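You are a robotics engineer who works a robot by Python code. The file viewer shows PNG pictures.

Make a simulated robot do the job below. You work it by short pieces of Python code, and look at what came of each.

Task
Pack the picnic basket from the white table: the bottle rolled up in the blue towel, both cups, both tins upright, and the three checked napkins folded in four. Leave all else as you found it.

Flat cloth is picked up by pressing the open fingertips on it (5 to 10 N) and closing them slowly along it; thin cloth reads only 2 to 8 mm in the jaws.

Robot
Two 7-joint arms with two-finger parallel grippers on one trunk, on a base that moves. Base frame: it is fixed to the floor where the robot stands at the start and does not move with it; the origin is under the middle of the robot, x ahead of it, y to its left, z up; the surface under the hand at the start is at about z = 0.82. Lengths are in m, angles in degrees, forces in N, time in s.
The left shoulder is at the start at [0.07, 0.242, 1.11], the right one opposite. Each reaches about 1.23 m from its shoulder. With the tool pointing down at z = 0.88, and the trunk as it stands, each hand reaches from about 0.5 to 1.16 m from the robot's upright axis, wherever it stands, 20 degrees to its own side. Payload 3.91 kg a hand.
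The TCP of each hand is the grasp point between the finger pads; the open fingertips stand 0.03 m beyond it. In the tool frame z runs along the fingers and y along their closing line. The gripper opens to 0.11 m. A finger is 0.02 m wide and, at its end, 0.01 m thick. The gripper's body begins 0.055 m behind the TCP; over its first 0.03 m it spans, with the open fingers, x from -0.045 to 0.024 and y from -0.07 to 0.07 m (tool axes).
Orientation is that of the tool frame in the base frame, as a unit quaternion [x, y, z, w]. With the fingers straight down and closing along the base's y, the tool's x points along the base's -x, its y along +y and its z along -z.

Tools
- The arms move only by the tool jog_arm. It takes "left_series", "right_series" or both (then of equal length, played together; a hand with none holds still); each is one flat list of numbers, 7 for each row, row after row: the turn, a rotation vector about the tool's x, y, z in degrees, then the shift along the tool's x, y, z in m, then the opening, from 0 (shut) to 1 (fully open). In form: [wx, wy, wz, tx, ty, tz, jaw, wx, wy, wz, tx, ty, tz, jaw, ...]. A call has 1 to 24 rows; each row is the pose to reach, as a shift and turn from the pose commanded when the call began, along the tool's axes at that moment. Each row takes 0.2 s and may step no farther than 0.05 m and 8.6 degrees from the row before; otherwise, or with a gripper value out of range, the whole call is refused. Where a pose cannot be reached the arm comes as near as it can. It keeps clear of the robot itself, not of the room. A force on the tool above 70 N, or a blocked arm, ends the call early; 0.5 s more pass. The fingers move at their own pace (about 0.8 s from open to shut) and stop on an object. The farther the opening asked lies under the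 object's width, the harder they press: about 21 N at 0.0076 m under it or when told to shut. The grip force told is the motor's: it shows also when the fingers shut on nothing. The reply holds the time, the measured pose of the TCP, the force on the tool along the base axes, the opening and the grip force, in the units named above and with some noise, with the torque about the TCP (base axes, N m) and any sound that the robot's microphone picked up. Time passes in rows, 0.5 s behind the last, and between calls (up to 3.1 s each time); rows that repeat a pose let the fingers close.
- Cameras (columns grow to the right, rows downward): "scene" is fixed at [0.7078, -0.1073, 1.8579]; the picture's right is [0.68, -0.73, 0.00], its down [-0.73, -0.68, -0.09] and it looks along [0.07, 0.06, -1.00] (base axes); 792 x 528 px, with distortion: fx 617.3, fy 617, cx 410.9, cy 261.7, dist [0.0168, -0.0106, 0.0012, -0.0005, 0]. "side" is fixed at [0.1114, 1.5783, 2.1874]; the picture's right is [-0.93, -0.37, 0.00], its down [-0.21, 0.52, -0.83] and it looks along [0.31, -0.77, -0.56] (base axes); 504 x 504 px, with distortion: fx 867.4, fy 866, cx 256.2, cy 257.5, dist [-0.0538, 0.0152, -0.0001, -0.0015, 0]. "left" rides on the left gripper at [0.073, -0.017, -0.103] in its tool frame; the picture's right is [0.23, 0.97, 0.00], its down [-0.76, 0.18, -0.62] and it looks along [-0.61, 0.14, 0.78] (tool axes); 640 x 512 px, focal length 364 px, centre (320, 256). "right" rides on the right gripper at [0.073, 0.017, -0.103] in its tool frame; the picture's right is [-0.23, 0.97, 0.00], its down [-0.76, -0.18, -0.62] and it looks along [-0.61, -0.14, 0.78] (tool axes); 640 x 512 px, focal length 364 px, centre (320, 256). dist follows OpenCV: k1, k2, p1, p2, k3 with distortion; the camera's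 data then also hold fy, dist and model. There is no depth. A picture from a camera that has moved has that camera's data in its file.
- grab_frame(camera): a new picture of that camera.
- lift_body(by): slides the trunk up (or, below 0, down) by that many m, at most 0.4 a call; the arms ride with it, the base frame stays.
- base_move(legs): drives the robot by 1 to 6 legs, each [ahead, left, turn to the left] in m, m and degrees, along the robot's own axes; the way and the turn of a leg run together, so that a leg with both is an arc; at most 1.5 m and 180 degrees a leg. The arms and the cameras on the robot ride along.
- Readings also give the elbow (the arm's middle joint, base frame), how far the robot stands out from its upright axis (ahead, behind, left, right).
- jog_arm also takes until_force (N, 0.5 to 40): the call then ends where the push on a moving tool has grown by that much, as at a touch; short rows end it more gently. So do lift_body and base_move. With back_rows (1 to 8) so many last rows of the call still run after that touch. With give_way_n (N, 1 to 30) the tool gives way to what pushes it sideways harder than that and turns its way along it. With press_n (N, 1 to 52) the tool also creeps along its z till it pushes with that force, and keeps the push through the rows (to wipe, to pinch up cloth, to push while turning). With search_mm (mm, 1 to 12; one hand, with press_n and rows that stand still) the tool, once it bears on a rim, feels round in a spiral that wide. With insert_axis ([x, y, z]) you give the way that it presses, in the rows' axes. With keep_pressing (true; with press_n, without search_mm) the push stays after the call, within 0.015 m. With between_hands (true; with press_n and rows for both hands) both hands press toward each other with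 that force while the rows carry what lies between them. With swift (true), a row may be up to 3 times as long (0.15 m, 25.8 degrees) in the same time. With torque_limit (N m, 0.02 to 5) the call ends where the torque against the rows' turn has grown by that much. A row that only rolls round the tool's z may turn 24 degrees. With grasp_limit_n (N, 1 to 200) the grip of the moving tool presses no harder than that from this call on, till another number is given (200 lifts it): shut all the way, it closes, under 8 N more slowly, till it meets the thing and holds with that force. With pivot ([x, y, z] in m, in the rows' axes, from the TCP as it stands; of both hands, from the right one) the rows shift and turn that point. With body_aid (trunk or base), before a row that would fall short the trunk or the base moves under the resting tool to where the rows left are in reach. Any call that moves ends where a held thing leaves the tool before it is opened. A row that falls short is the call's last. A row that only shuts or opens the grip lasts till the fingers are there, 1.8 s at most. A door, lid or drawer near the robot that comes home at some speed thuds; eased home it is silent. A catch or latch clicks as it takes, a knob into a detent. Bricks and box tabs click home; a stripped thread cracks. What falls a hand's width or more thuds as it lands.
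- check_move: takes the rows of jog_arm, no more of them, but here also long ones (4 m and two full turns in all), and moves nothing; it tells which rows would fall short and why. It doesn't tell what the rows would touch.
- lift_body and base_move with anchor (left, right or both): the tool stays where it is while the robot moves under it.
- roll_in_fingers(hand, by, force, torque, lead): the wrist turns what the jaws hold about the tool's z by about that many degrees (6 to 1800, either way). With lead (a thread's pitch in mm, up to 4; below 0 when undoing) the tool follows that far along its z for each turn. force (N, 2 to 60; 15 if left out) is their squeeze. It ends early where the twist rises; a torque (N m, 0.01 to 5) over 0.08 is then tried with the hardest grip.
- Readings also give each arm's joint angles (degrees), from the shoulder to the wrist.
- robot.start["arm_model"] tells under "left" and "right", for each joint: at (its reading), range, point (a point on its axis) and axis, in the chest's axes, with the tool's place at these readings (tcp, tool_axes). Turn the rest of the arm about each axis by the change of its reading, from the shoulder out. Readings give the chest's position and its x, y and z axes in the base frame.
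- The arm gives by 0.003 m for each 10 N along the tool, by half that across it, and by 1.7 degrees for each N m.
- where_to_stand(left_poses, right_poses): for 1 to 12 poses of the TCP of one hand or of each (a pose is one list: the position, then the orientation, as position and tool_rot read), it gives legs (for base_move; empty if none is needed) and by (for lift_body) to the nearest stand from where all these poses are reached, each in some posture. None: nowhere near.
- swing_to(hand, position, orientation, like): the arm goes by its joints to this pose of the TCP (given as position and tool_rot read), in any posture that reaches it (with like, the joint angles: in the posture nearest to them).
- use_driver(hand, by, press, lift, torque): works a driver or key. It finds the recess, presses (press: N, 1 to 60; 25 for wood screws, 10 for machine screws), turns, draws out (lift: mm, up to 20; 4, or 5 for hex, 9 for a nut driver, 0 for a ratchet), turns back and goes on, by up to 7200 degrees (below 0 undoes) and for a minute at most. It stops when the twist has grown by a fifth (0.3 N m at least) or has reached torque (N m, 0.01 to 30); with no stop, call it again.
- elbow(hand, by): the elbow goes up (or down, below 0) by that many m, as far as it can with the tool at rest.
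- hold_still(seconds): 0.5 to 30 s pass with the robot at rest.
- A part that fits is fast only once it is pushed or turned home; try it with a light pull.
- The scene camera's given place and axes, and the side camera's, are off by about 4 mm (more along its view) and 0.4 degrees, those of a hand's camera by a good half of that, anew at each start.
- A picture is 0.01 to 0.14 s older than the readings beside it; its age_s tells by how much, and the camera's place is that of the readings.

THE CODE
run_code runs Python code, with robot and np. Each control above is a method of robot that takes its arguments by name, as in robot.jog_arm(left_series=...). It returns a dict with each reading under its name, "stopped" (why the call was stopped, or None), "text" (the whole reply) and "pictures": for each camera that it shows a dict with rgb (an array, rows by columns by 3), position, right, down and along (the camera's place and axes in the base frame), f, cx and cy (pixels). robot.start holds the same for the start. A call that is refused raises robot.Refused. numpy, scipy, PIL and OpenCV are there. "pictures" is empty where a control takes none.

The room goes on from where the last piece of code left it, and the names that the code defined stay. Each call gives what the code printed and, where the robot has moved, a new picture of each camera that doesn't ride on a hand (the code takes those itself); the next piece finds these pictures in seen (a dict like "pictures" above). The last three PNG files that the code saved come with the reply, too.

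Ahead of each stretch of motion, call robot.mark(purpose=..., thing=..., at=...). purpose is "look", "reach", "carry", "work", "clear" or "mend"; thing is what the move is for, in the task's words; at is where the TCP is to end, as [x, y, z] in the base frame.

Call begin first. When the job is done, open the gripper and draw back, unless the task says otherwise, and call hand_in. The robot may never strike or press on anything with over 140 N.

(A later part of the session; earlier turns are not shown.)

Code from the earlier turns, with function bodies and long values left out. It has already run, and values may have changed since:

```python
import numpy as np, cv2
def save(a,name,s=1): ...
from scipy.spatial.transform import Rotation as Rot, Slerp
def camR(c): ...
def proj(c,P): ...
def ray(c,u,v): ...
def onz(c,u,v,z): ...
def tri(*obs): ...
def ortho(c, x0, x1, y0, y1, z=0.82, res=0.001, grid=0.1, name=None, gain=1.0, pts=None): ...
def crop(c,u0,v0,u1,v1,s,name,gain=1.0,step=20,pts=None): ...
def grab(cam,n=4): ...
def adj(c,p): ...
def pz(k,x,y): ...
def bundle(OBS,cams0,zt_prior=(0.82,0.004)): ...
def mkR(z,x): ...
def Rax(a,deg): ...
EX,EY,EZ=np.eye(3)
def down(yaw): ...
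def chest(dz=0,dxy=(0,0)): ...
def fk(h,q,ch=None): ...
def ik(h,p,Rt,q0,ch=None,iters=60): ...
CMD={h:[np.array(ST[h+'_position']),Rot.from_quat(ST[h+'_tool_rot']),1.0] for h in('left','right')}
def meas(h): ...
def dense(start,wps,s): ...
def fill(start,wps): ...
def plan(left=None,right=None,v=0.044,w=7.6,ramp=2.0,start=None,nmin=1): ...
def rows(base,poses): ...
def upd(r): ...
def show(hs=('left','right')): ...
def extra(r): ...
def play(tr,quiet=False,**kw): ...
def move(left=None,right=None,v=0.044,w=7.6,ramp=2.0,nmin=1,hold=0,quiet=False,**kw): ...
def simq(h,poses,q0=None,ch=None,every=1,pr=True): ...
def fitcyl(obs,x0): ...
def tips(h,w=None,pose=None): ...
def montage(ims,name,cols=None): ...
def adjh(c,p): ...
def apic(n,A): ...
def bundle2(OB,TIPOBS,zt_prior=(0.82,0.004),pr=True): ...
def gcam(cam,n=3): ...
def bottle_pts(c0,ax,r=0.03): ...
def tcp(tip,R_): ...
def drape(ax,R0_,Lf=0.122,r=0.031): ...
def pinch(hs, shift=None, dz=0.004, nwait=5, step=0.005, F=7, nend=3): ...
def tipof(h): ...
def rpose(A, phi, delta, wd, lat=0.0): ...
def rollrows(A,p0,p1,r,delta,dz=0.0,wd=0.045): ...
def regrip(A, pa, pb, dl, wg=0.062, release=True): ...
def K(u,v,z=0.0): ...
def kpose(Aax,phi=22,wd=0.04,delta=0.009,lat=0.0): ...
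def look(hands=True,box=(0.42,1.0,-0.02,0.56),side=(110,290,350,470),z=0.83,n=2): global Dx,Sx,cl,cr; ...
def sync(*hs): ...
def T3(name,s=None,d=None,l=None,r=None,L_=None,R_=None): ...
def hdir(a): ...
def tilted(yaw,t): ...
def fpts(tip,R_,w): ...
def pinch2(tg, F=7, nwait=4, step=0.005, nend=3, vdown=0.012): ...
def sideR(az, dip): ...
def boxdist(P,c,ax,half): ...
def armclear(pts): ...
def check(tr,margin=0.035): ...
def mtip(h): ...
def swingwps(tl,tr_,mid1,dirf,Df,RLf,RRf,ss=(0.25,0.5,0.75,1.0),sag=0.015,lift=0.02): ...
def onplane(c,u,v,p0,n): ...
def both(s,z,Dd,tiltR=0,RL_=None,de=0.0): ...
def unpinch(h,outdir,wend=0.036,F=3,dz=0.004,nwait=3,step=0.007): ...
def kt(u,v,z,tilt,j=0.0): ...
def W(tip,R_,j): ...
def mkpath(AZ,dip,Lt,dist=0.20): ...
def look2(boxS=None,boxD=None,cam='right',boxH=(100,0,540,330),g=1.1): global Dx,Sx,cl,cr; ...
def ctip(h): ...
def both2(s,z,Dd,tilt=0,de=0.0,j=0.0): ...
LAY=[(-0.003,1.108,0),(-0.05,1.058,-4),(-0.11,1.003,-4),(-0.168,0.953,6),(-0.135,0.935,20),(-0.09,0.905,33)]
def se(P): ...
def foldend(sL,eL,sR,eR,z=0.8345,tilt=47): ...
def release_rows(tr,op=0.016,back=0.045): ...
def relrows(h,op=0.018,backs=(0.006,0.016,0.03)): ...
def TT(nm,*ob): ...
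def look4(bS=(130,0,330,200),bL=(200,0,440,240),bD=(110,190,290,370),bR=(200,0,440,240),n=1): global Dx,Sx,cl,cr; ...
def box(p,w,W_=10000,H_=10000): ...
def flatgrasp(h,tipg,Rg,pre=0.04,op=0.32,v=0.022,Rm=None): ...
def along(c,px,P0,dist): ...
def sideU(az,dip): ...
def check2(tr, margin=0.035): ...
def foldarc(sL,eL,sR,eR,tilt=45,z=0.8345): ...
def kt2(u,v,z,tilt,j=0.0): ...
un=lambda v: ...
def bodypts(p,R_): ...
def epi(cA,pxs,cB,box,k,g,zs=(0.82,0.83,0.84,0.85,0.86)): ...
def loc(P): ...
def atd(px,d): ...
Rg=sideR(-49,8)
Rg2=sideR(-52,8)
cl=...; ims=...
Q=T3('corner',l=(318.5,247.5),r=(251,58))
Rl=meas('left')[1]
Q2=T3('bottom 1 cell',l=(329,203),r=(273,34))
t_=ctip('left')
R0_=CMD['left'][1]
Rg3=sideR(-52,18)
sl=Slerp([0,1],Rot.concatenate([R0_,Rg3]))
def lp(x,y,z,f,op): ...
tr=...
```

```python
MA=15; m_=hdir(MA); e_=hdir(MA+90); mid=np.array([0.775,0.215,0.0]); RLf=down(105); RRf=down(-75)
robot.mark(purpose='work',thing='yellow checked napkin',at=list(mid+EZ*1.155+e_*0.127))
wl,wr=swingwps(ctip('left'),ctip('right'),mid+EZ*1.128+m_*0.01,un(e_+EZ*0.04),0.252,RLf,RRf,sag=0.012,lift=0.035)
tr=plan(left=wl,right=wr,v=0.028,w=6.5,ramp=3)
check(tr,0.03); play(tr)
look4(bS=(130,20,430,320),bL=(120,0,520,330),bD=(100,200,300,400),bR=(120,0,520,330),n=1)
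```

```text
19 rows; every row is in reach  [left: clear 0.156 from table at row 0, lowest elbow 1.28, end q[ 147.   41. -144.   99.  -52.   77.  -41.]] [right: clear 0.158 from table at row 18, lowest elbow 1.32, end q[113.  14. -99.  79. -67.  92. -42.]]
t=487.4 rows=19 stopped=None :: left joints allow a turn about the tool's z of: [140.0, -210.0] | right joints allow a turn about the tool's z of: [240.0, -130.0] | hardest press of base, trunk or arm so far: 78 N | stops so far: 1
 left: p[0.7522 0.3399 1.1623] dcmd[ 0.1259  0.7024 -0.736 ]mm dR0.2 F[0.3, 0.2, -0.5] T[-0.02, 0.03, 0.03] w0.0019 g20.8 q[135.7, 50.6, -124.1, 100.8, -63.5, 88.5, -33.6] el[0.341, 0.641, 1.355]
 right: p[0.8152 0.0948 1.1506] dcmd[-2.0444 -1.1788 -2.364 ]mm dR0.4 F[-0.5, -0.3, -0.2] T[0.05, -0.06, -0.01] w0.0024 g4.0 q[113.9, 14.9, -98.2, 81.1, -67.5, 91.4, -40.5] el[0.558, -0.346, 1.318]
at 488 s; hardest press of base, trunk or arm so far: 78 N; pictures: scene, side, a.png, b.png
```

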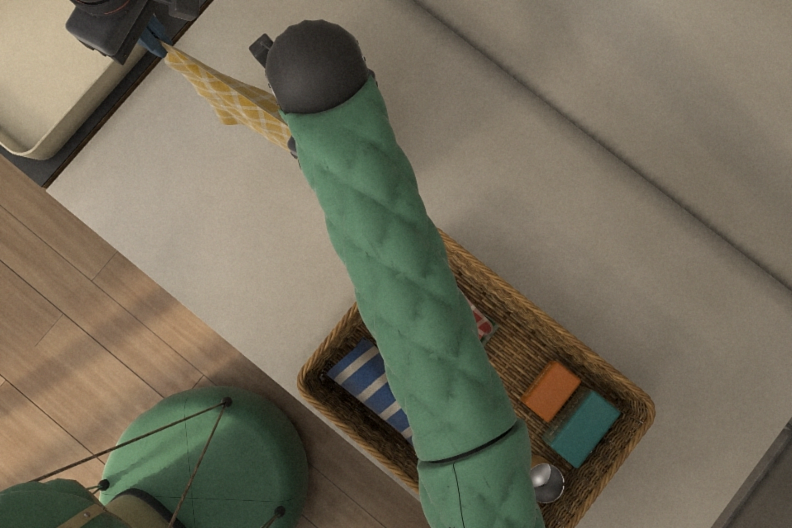

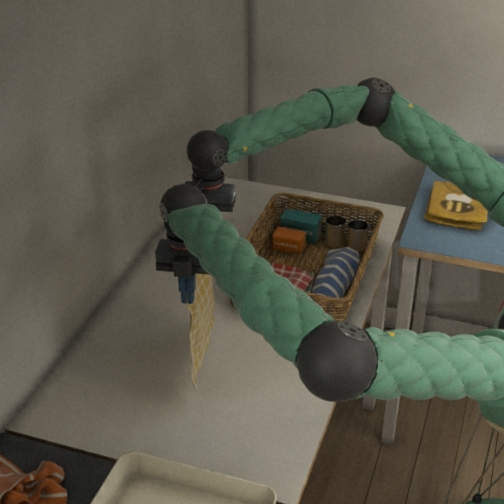

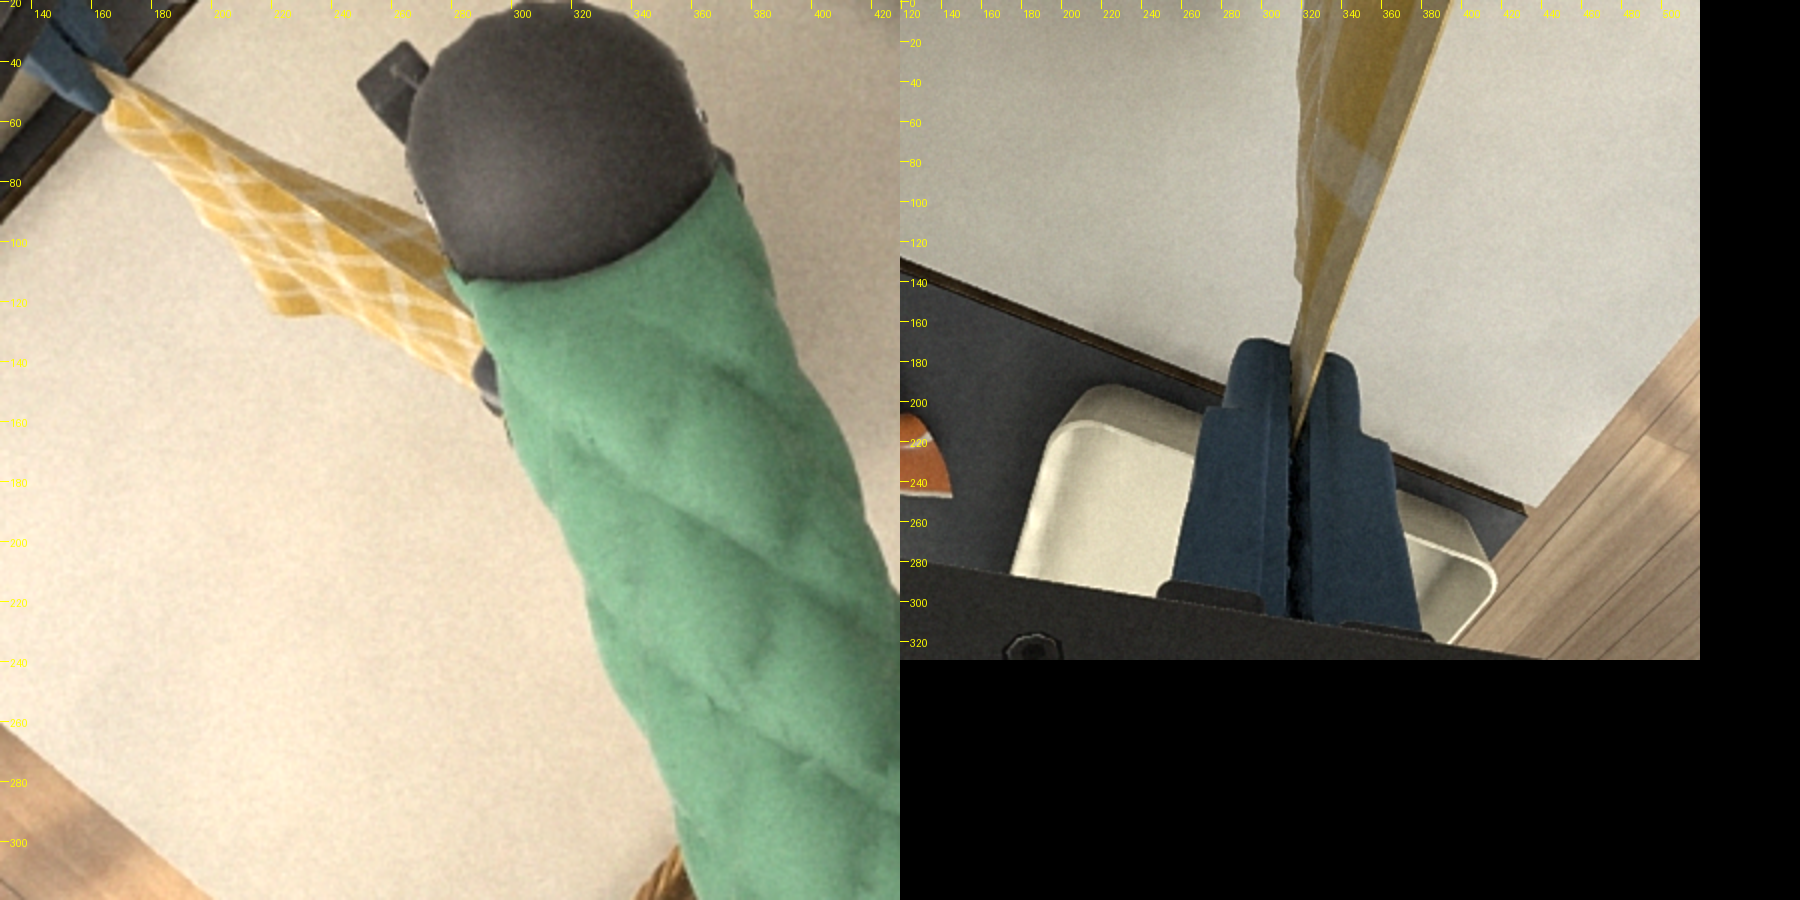

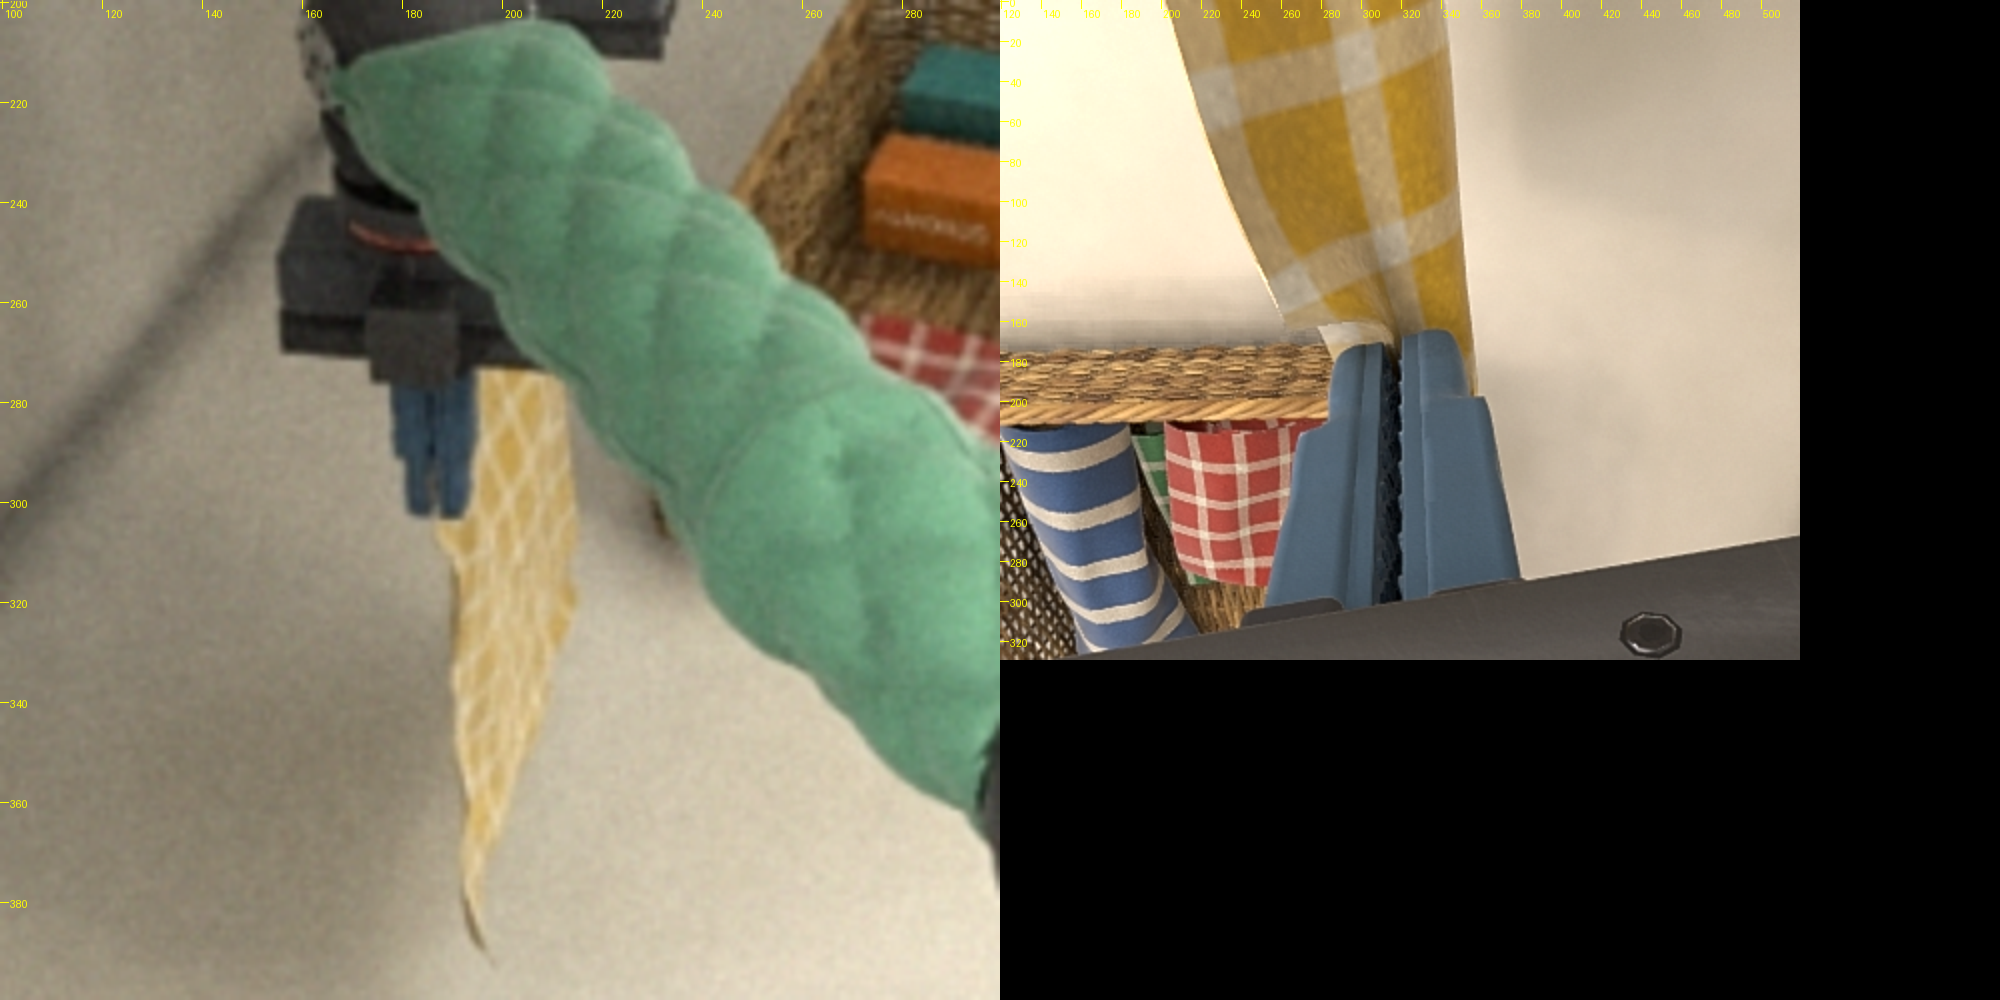

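```python
print(se(T3('bottom left',s=(222.5,124),d=(198,392))))
sync('left','right')
wl=[];wr=[]
for s,z,t in LAY:
    a,b=both2(s,z+0.002,0.257,t); wl.append(a); wr.append((b[0]+b[1].apply([0,0,0.011]),b[1],b[2]))
robot.mark(purpose='work',thing='yellow checked napkin',at=list(mid+m_*0.1+EZ*0.855))
tr=plan(left=wl,right=wr,v=0.028,w=6)
check(tr,0.03); play(tr)
look(True)
```

```text
bottom left [0.7427 0.332  0.8787] [[0.2, -0.5], [0.4, 0.1]]
[-0.0009  0.1214  0.8787]
16 rows; every row is in reach  [left: clear 0.156 from table at row 15, lowest elbow 1.26, end q[ 118.   51. -130.  103.  -48.   89.  -37.]] [right: clear 0.119 from basket at row 15, lowest elbow 1.18, end q[  99.   14. -106.   83.  -54.   99.  -40.]]
t=492.6 rows=16 stopped=None :: left joints allow a turn about the tool's z of: [140.0, -210.0] | right joints allow a turn about the tool's z of: [230.0, -140.0] | hardest press of base, trunk or arm so far: 78 N | stops so far: 1
 left: p[0.6703 0.3223 0.9319] dcmd[-0.2909  2.2434 -0.2601]mm dR0.6 F[0.0, 0.1, -0.8] T[-0.06, 0.02, 0.06] w0.0019 g21.2 q[114.4, 53.7, -123.1, 104.5, -51.9, 91.7, -33.3] el[0.393, 0.66, 1.231]
 right: p[0.7313 0.0707 0.9228] dcmd[-0.0205  0.4369 -0.1347]mm dR0.3 F[0.2, 0.2, 0.1] T[0.04, 0.09, -0.06] w0.0022 g4.0 q[99.3, 14.7, -104.8, 84.3, -54.4, 98.7, -38.2] el[0.597, -0.345, 1.184]
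at 493 s; hardest press of base, trunk or arm so far: 78 N; pictures: scene, side, a.png, b.png
```

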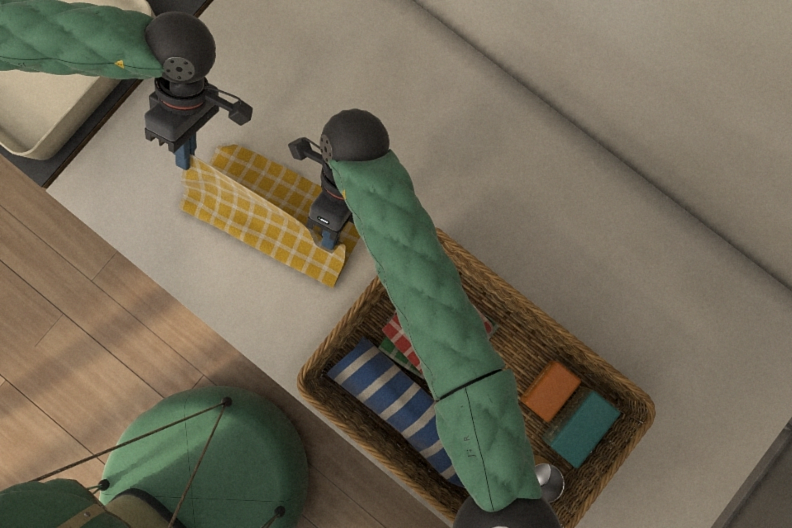

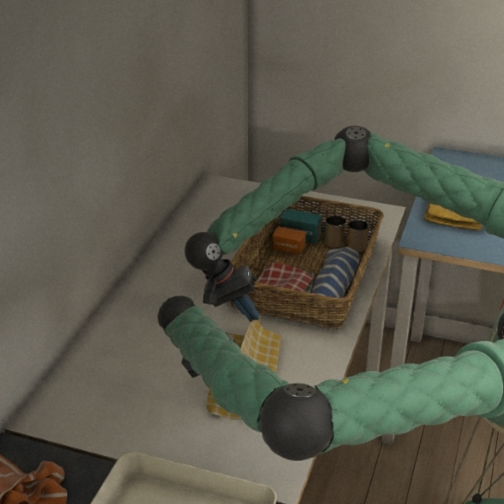

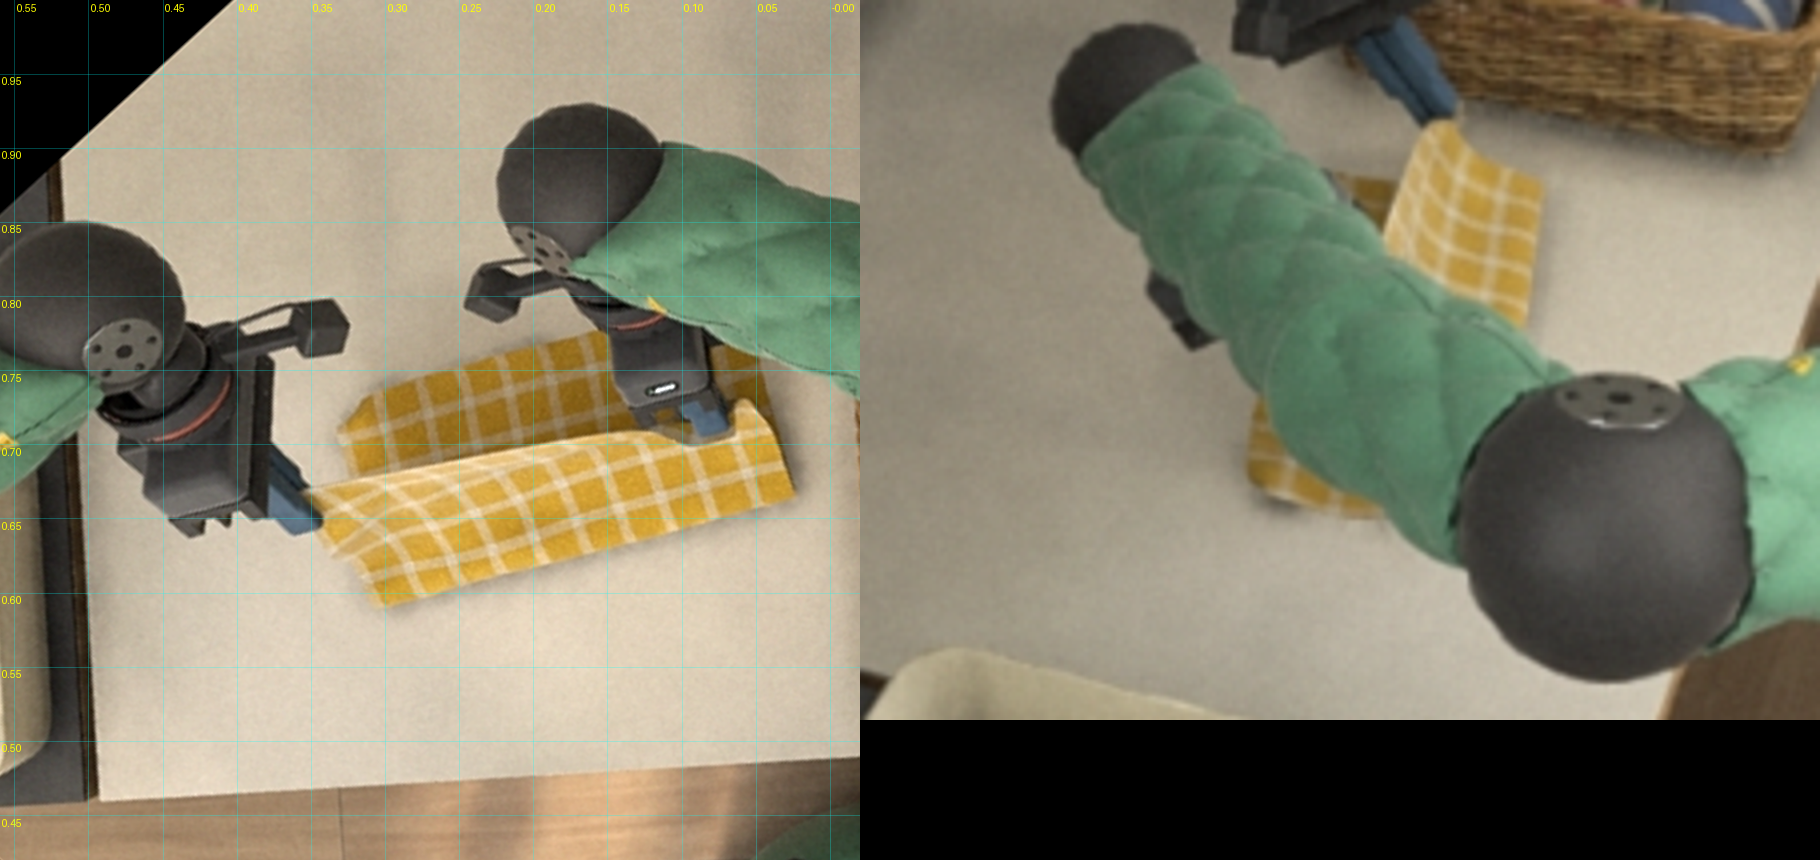

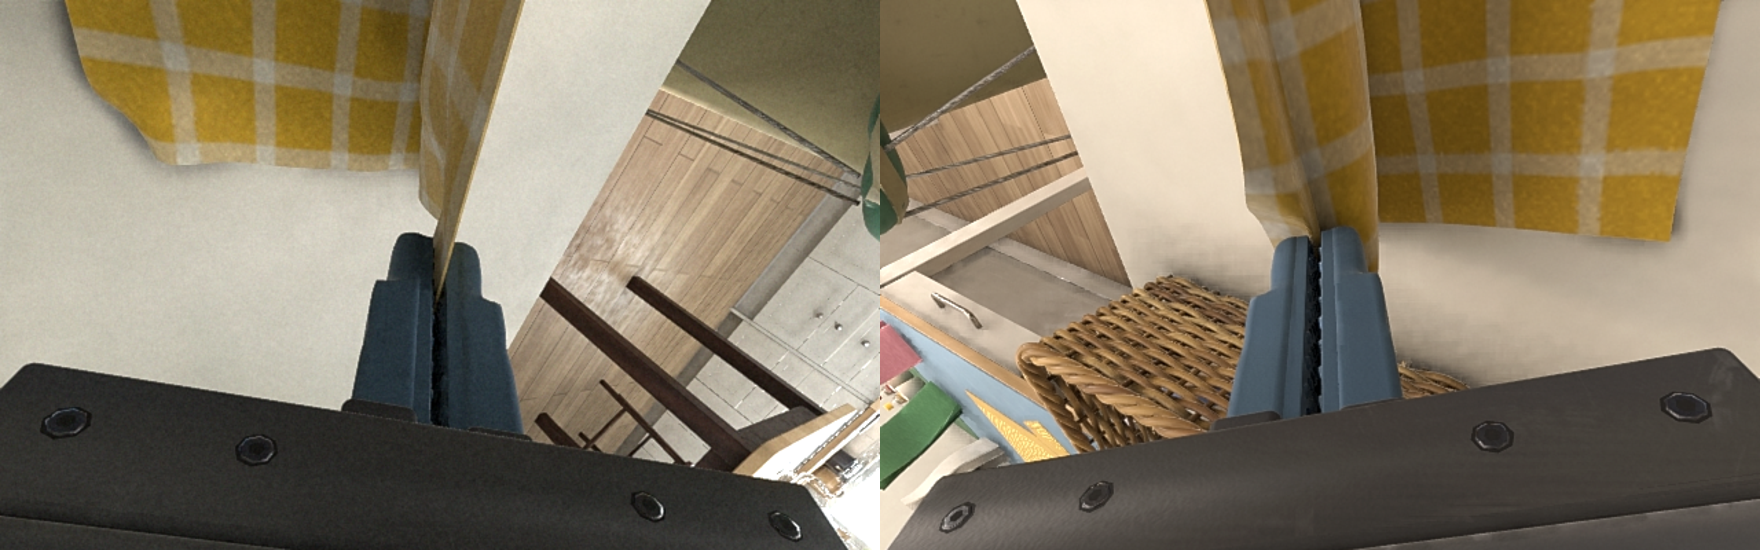

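```python
Sx=gcam('scene',4); cl=gcam('left',3); cr=gcam('right',2)
montage([crop(Sx,195,125,265,190,13,None,1.45,step=5),crop(cl,30,0,200,150,6,None,1.5,step=10)],'c.png')
for nm,c_,px in (('L a',cl,(62,57)),('L b',cl,(118,119)),('L c',cl,(250,124)),('L d',cl,(48,0)),('R',cr,(576,175)),('R b',cr,(400,163)),('R c',cr,(612,0))):
    print(nm,se(onz(c_,*px,0.8225)))
print(se(mtip('left')),se(mtip('right')))
```

```text
L a [-0.014   0.1105  0.8225]
L b [-0.0316  0.1357  0.8225]
L c [-0.0995  0.1379  0.8225]
L d [-0.013   0.0913  0.8225]
R [-0.0107 -0.1555  0.8225]
R b [-0.0954 -0.1543  0.8225]
R c [-0.0116 -0.0887  0.8225]
[-0.0896  0.131   0.9067] [-0.0958 -0.128   0.8976]
at 493 s; hardest press of base, trunk or arm so far: 78 N; pictures: none, as the robot has not moved
```

View c.png

```text
The path c.png is not an absolute path, it should start with `/`. Maybe you meant /c.png?
```

```python
import os; print(os.getcwd())
montage([crop(Sx,195,125,265,190,13,None,1.45,step=5),crop(cl,30,0,200,150,6,None,1.5,step=10)],'d.png')
```

```text
/workdir/runs/start0
at 493 s; hardest press of base, trunk or arm so far: 78 N; pictures: none, as the robot has not moved
```

View /workdir/runs/start0/d.png

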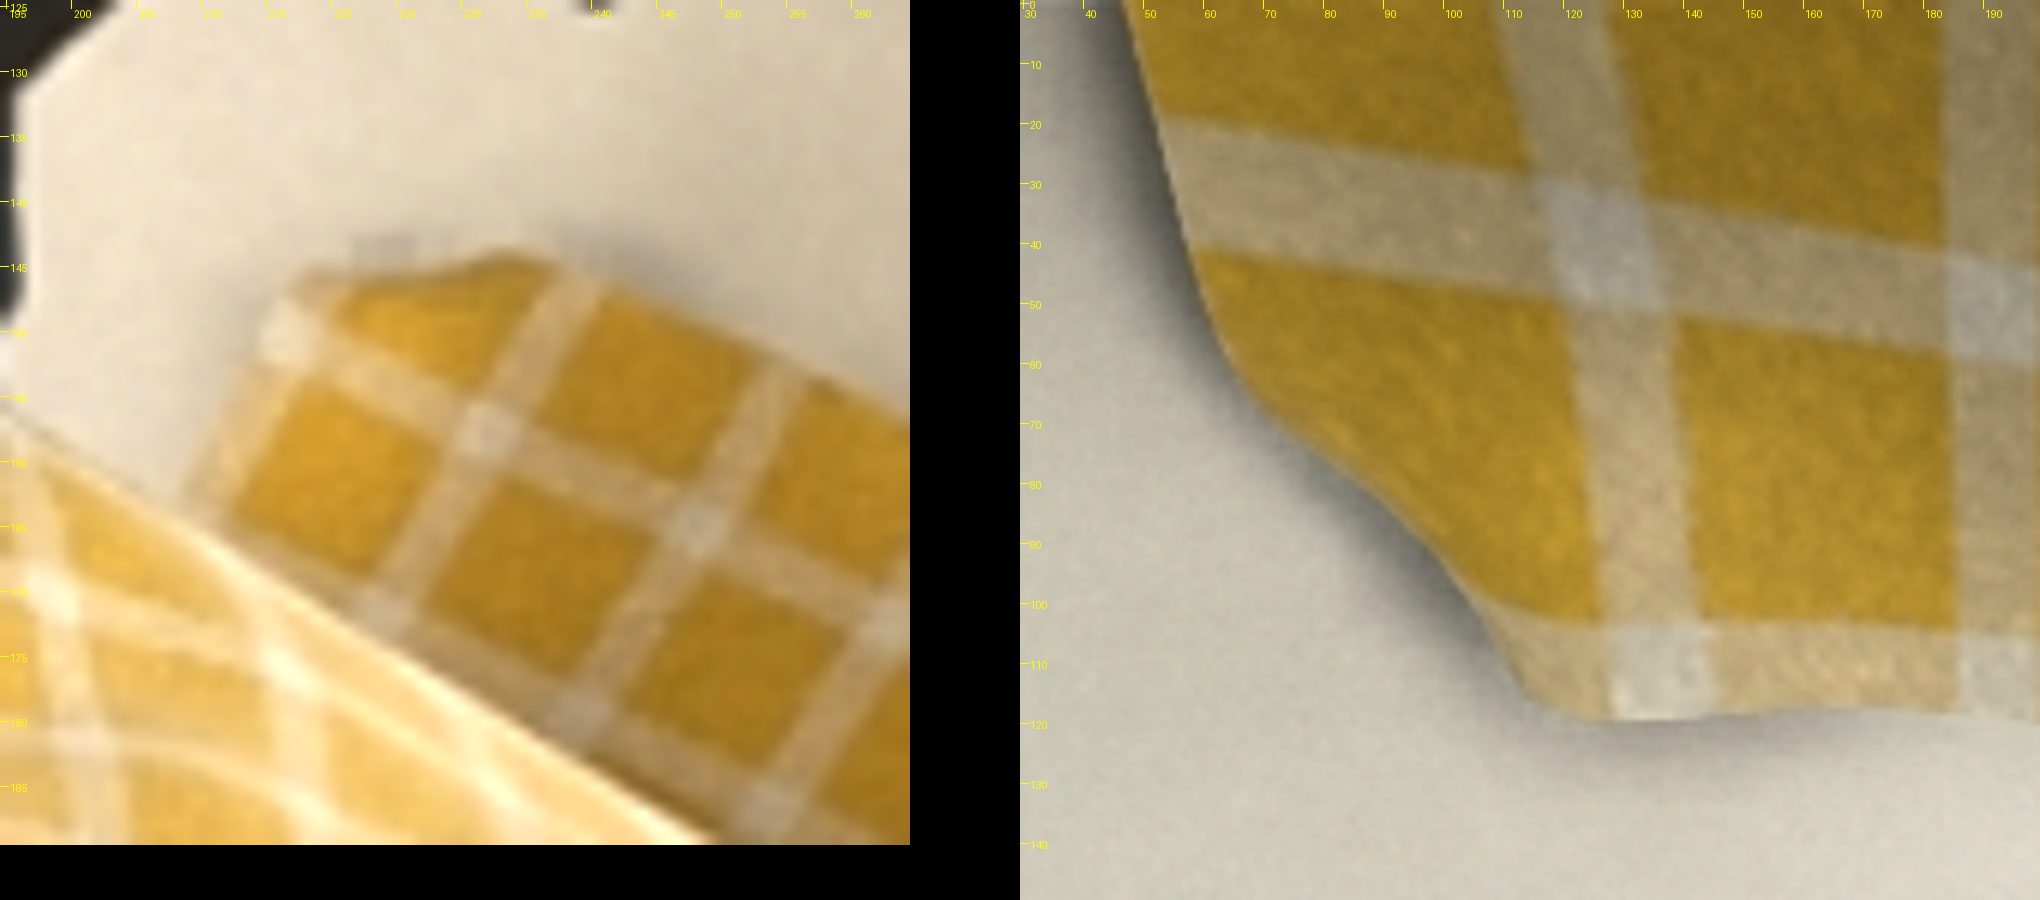

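```python
sync('left','right')
fe=foldarc(-0.034,0.123,-0.043,-0.138)
tr=release_rows(plan(**fe,v=0.02,w=6),back=0.04)
check(tr,0.03); play(tr)
look(True)
```

```text
16 rows; every row is in reach  [left: clear 0.058 from table at row 7, lowest elbow 1.18, end q[ 105.   44. -123.   84.  -44.  101.  -44.]] [right: clear 0.040 from basket at row 7, lowest elbow 1.11, end q[  95.    4. -112.   59.  -47.  111.  -52.]]
t=496.3 rows=16 stopped=None :: left joints allow a turn about the tool's z of: [140.0, -220.0] | right joints allow a turn about the tool's z of: [240.0, -120.0] | hardest press of base, trunk or arm so far: 78 N | stops so far: 1
 left: p[0.7532 0.3367 0.8902] dcmd[0.5294 0.3442 0.5457]mm dR0.5 F[0.2, 0.6, -0.8] T[-0.06, 0.1, 0.06] w0.0158 g0.0 q[106.1, 45.3, -123.1, 85.7, -43.9, 100.6, -43.2] el[0.462, 0.605, 1.2]
 right: p[0.8121 0.0826 0.89  ] dcmd[0.571  0.6802 0.3457]mm dR0.1 F[0.6, -0.2, 1.0] T[0.03, 0.04, -0.07] w0.0162 g0.0 q[95.8, 5.0, -110.1, 61.1, -47.4, 110.8, -50.0] el[0.61, -0.255, 1.149]
at 496 s; hardest press of base, trunk or arm so far: 78 N; pictures: scene, side, a.png, b.png
```

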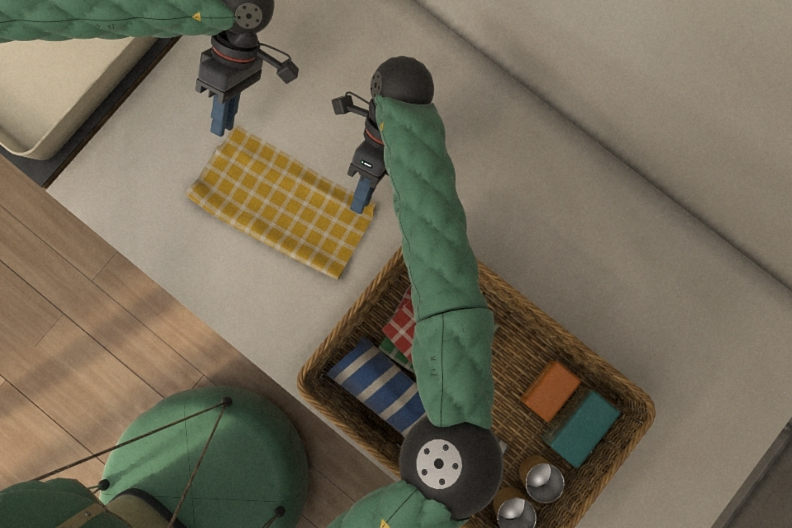

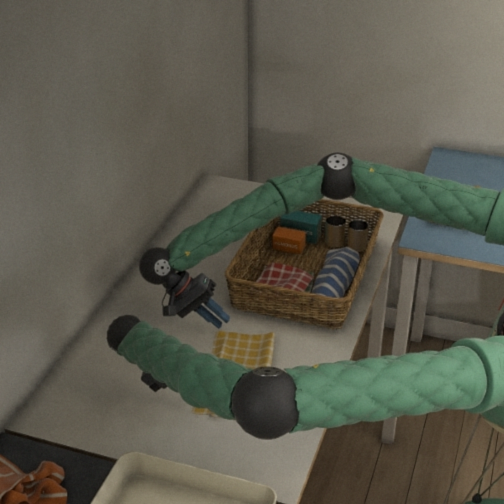

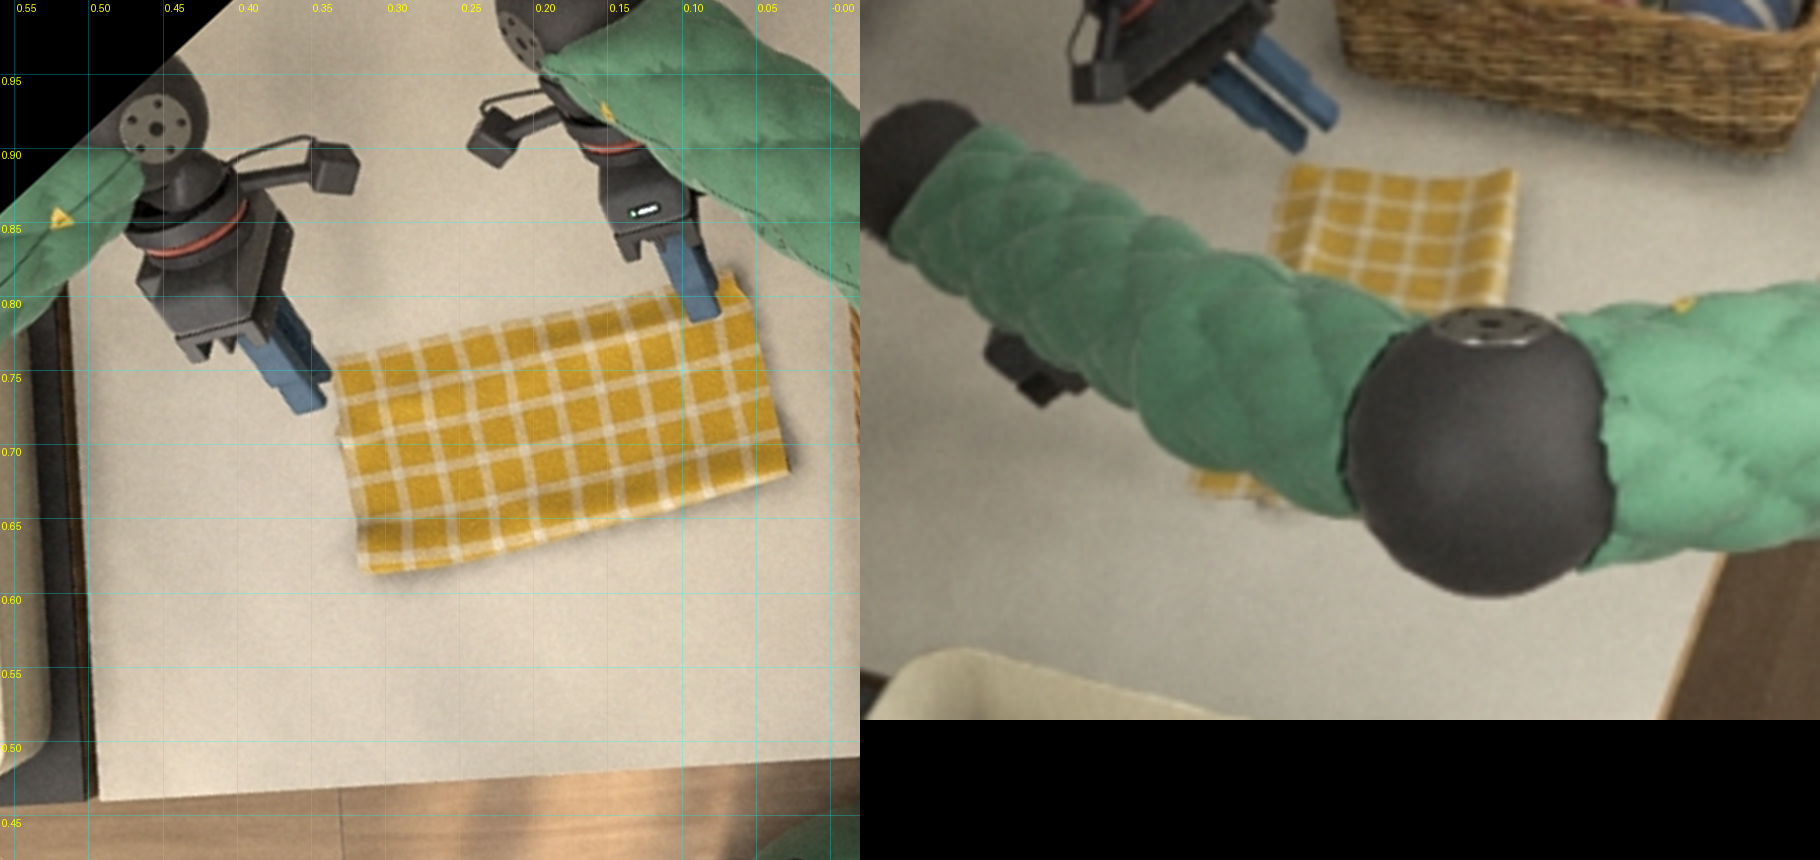

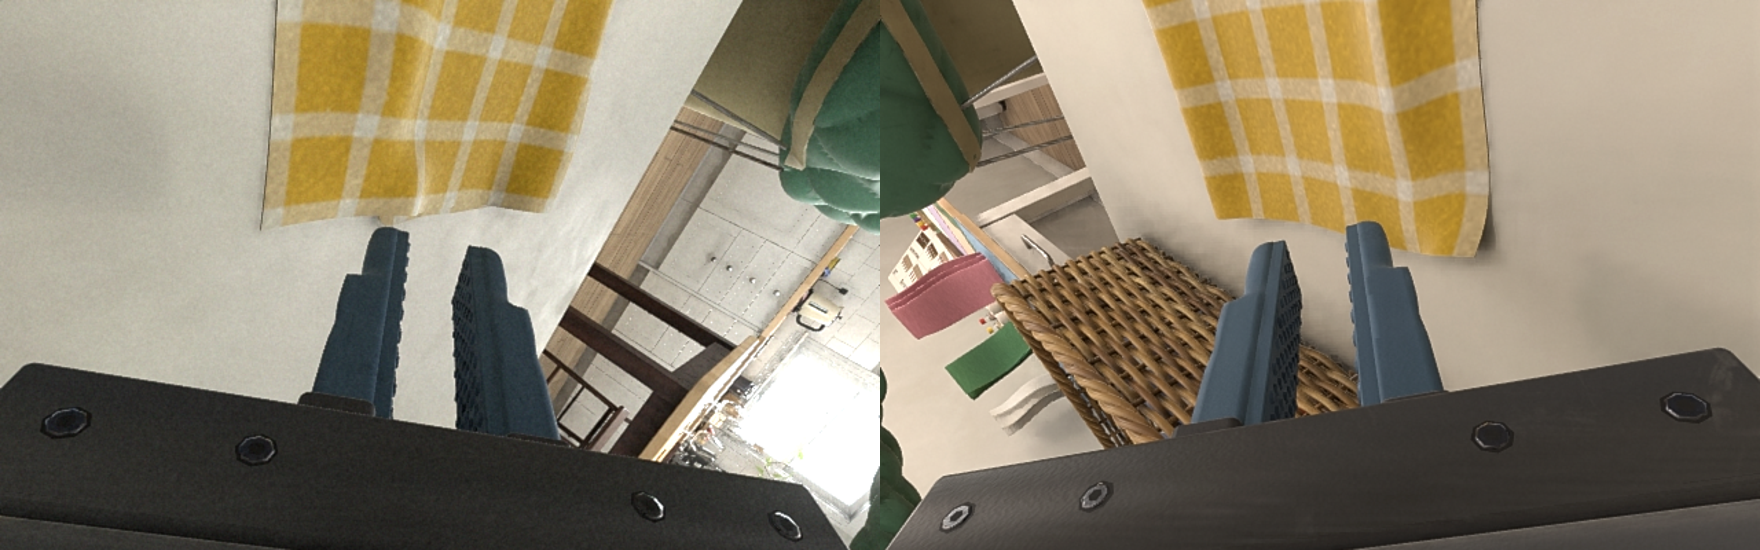

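```python
Sx=gcam('scene',4); cl=gcam('left',2); cr=gcam('right',2)
montage([crop(cl,170,60,450,200,3,None,1.4,step=20),crop(cr,200,60,480,200,3,None,1.1,step=20)],'b.png')
crop(Sx,175,115,390,290,6,None,1.4,step=10).save('a.png')
for nm,c_,px,z in (('top L',cl,(190,167),0.8235),('tab',cl,(277,162),0.828),('fold L',cl,(397,154),0.83),('top R',cr,(430,186),0.826),('fold R',cr,(246,158),0.83),('top L s',Sx,(237,127),0.8235),('top R s',Sx,(376,205),0.826),('fold L s',Sx,(188,197),0.83),('fold R s',Sx,(340,279),0.83)):
    print(nm,se(onz(c_,*px,z)))
```

```text
top L [0.0189 0.1296 0.8235]
tab [-0.0269  0.1326  0.828 ]
fold L [-0.1433  0.1444  0.83  ]
top R [ 0.004  -0.1535  0.826 ]
fold R [-0.1442 -0.1606  0.83  ]
top L s [0.0133 0.12   0.8235]
top R s [ 0.0023 -0.1556  0.826 ]
fold L s [-0.1321  0.1319  0.83  ]
fold R s [-0.1371 -0.161   0.83  ]
at 496 s; hardest press of base, trunk or arm so far: 78 N; pictures: b.png, a.png
```

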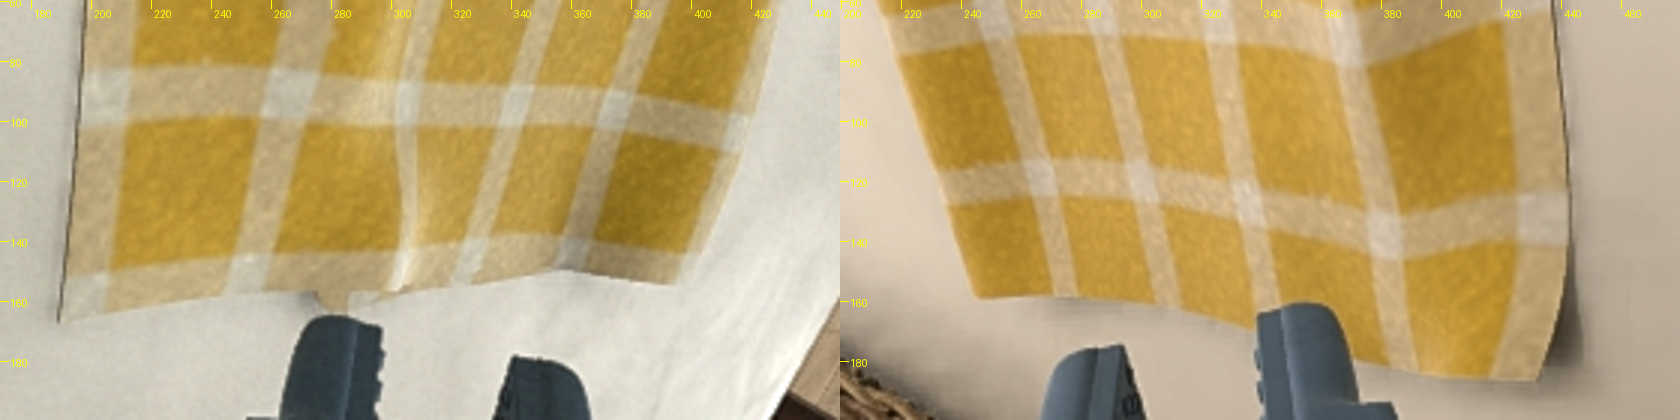

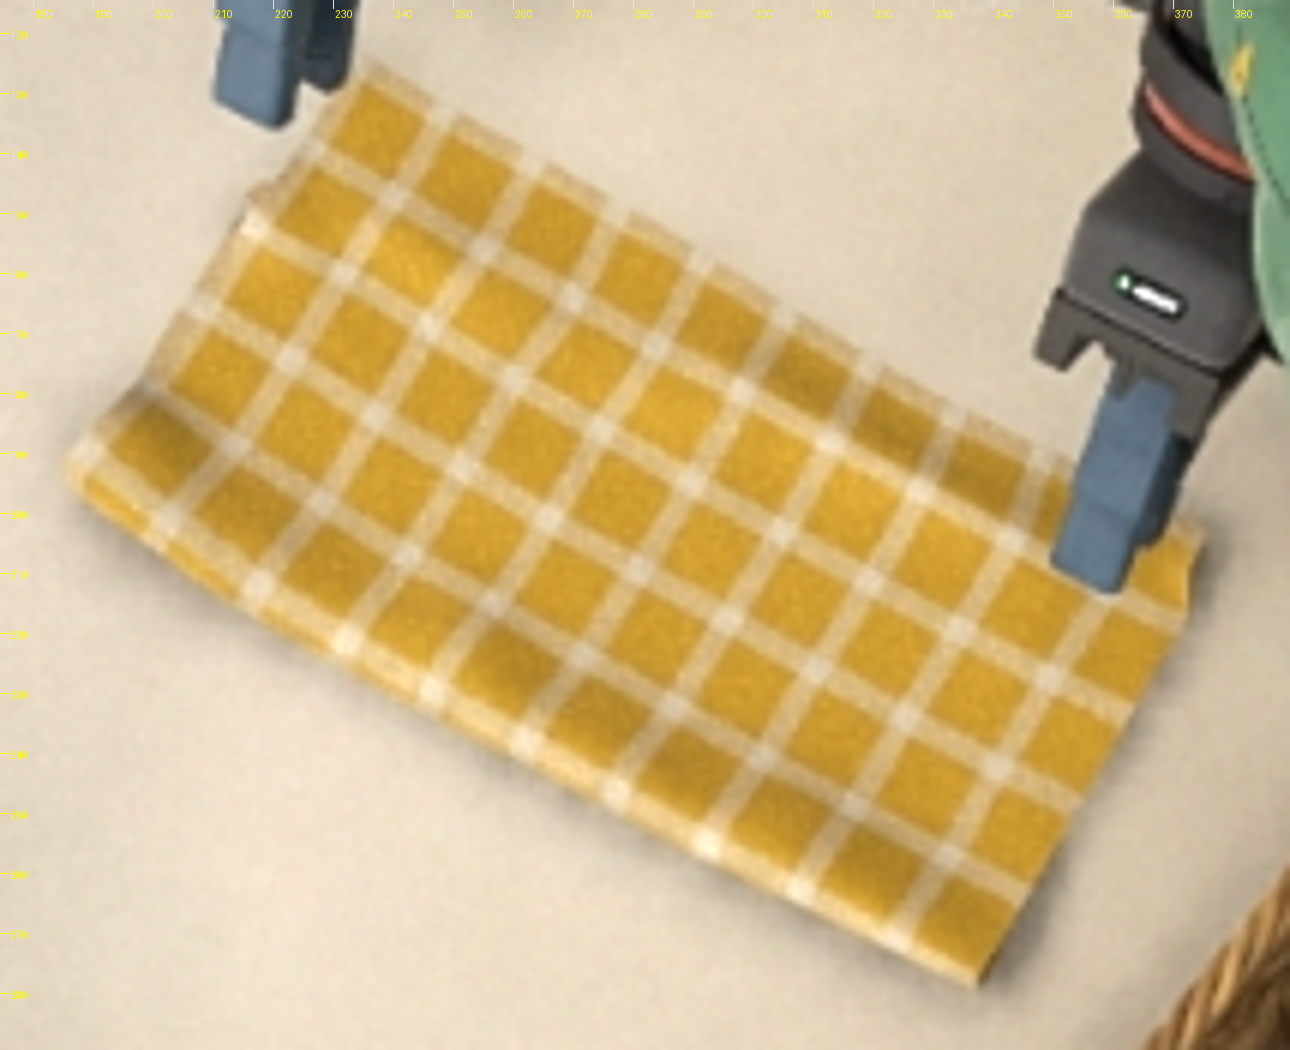

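```python
ctr=mid+m_*(-0.068)+e_*(-0.013+0.006); ctr[2]=0.826; Rc=down(MA+180)
robot.mark(purpose='reach',thing='yellow checked napkin',at=list(tcp(ctr,Rc)))
tR=ctip('right'); tL=ctip('left')
wr=[W(tR+[-0.015,0.03,0.04],Slerp([0,1],Rot.concatenate([CMD['right'][1],Rc]))(0.35),0.28),W(ctr+[0.008,-0.012,0.055],Slerp([0,1],Rot.concatenate([CMD['right'][1],Rc]))(0.85),0.41),W(ctr+EZ*0.022,Rc,0.41)]
wl=[W(tL+[0.0,0.04,0.06],Rax(e_,28)*down(98),0.25),W((0.715,0.44,1.0),Rax(e_,8)*down(80),0.4),W((0.70,0.46,1.04),down(70),0.45)]
tr=plan(left=wl,right=wr,v=0.035)
check(tr,0.03); play(tr)
look(True)
```

```text
15 rows; every row is in reach  [left: clear 0.098 from table at row 0, lowest elbow 1.19, end q[ 126.   67. -117.  107.  -76.   92.  -73.]] [right: clear 0.078 from basket at row 0, lowest elbow 1.15, end q[ 118.   -1. -129.   93.  -57.   54.   58.]]
t=499.8 rows=15 stopped=None :: left joints allow a turn about the tool's z of: [100.0, -250.0] | right joints allow a turn about the tool's z of: [130.0, -240.0] | hardest press of base, trunk or arm so far: 78 N | stops so far: 1
 left: p[0.7003 0.4594 1.0706] dcmd[ 0.3 -0.6  0.6]mm dR0.4 F[0.2, 0.4, -1.0] T[-0.04, 0.02, 0.02] w0.0498 g0.2 q[126.1, 67.3, -116.5, 107.8, -75.9, 93.0, -72.5] el[0.273, 0.729, 1.2351]
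 right: p[0.711  0.1905 0.8778] dcmd[-0.1288 -0.1388 -0.2   ]mm dR0.4 F[-0.4, -0.3, -0.4] T[0.04, -0.05, -0.02] w0.0462 g0.0 q[119.8, -1.1, -129.2, 94.4, -56.5, 52.9, 58.2] el[0.55, -0.203, 1.355]
at 500 s; hardest press of base, trunk or arm so far: 78 N; pictures: scene, side, a.png, b.png
```

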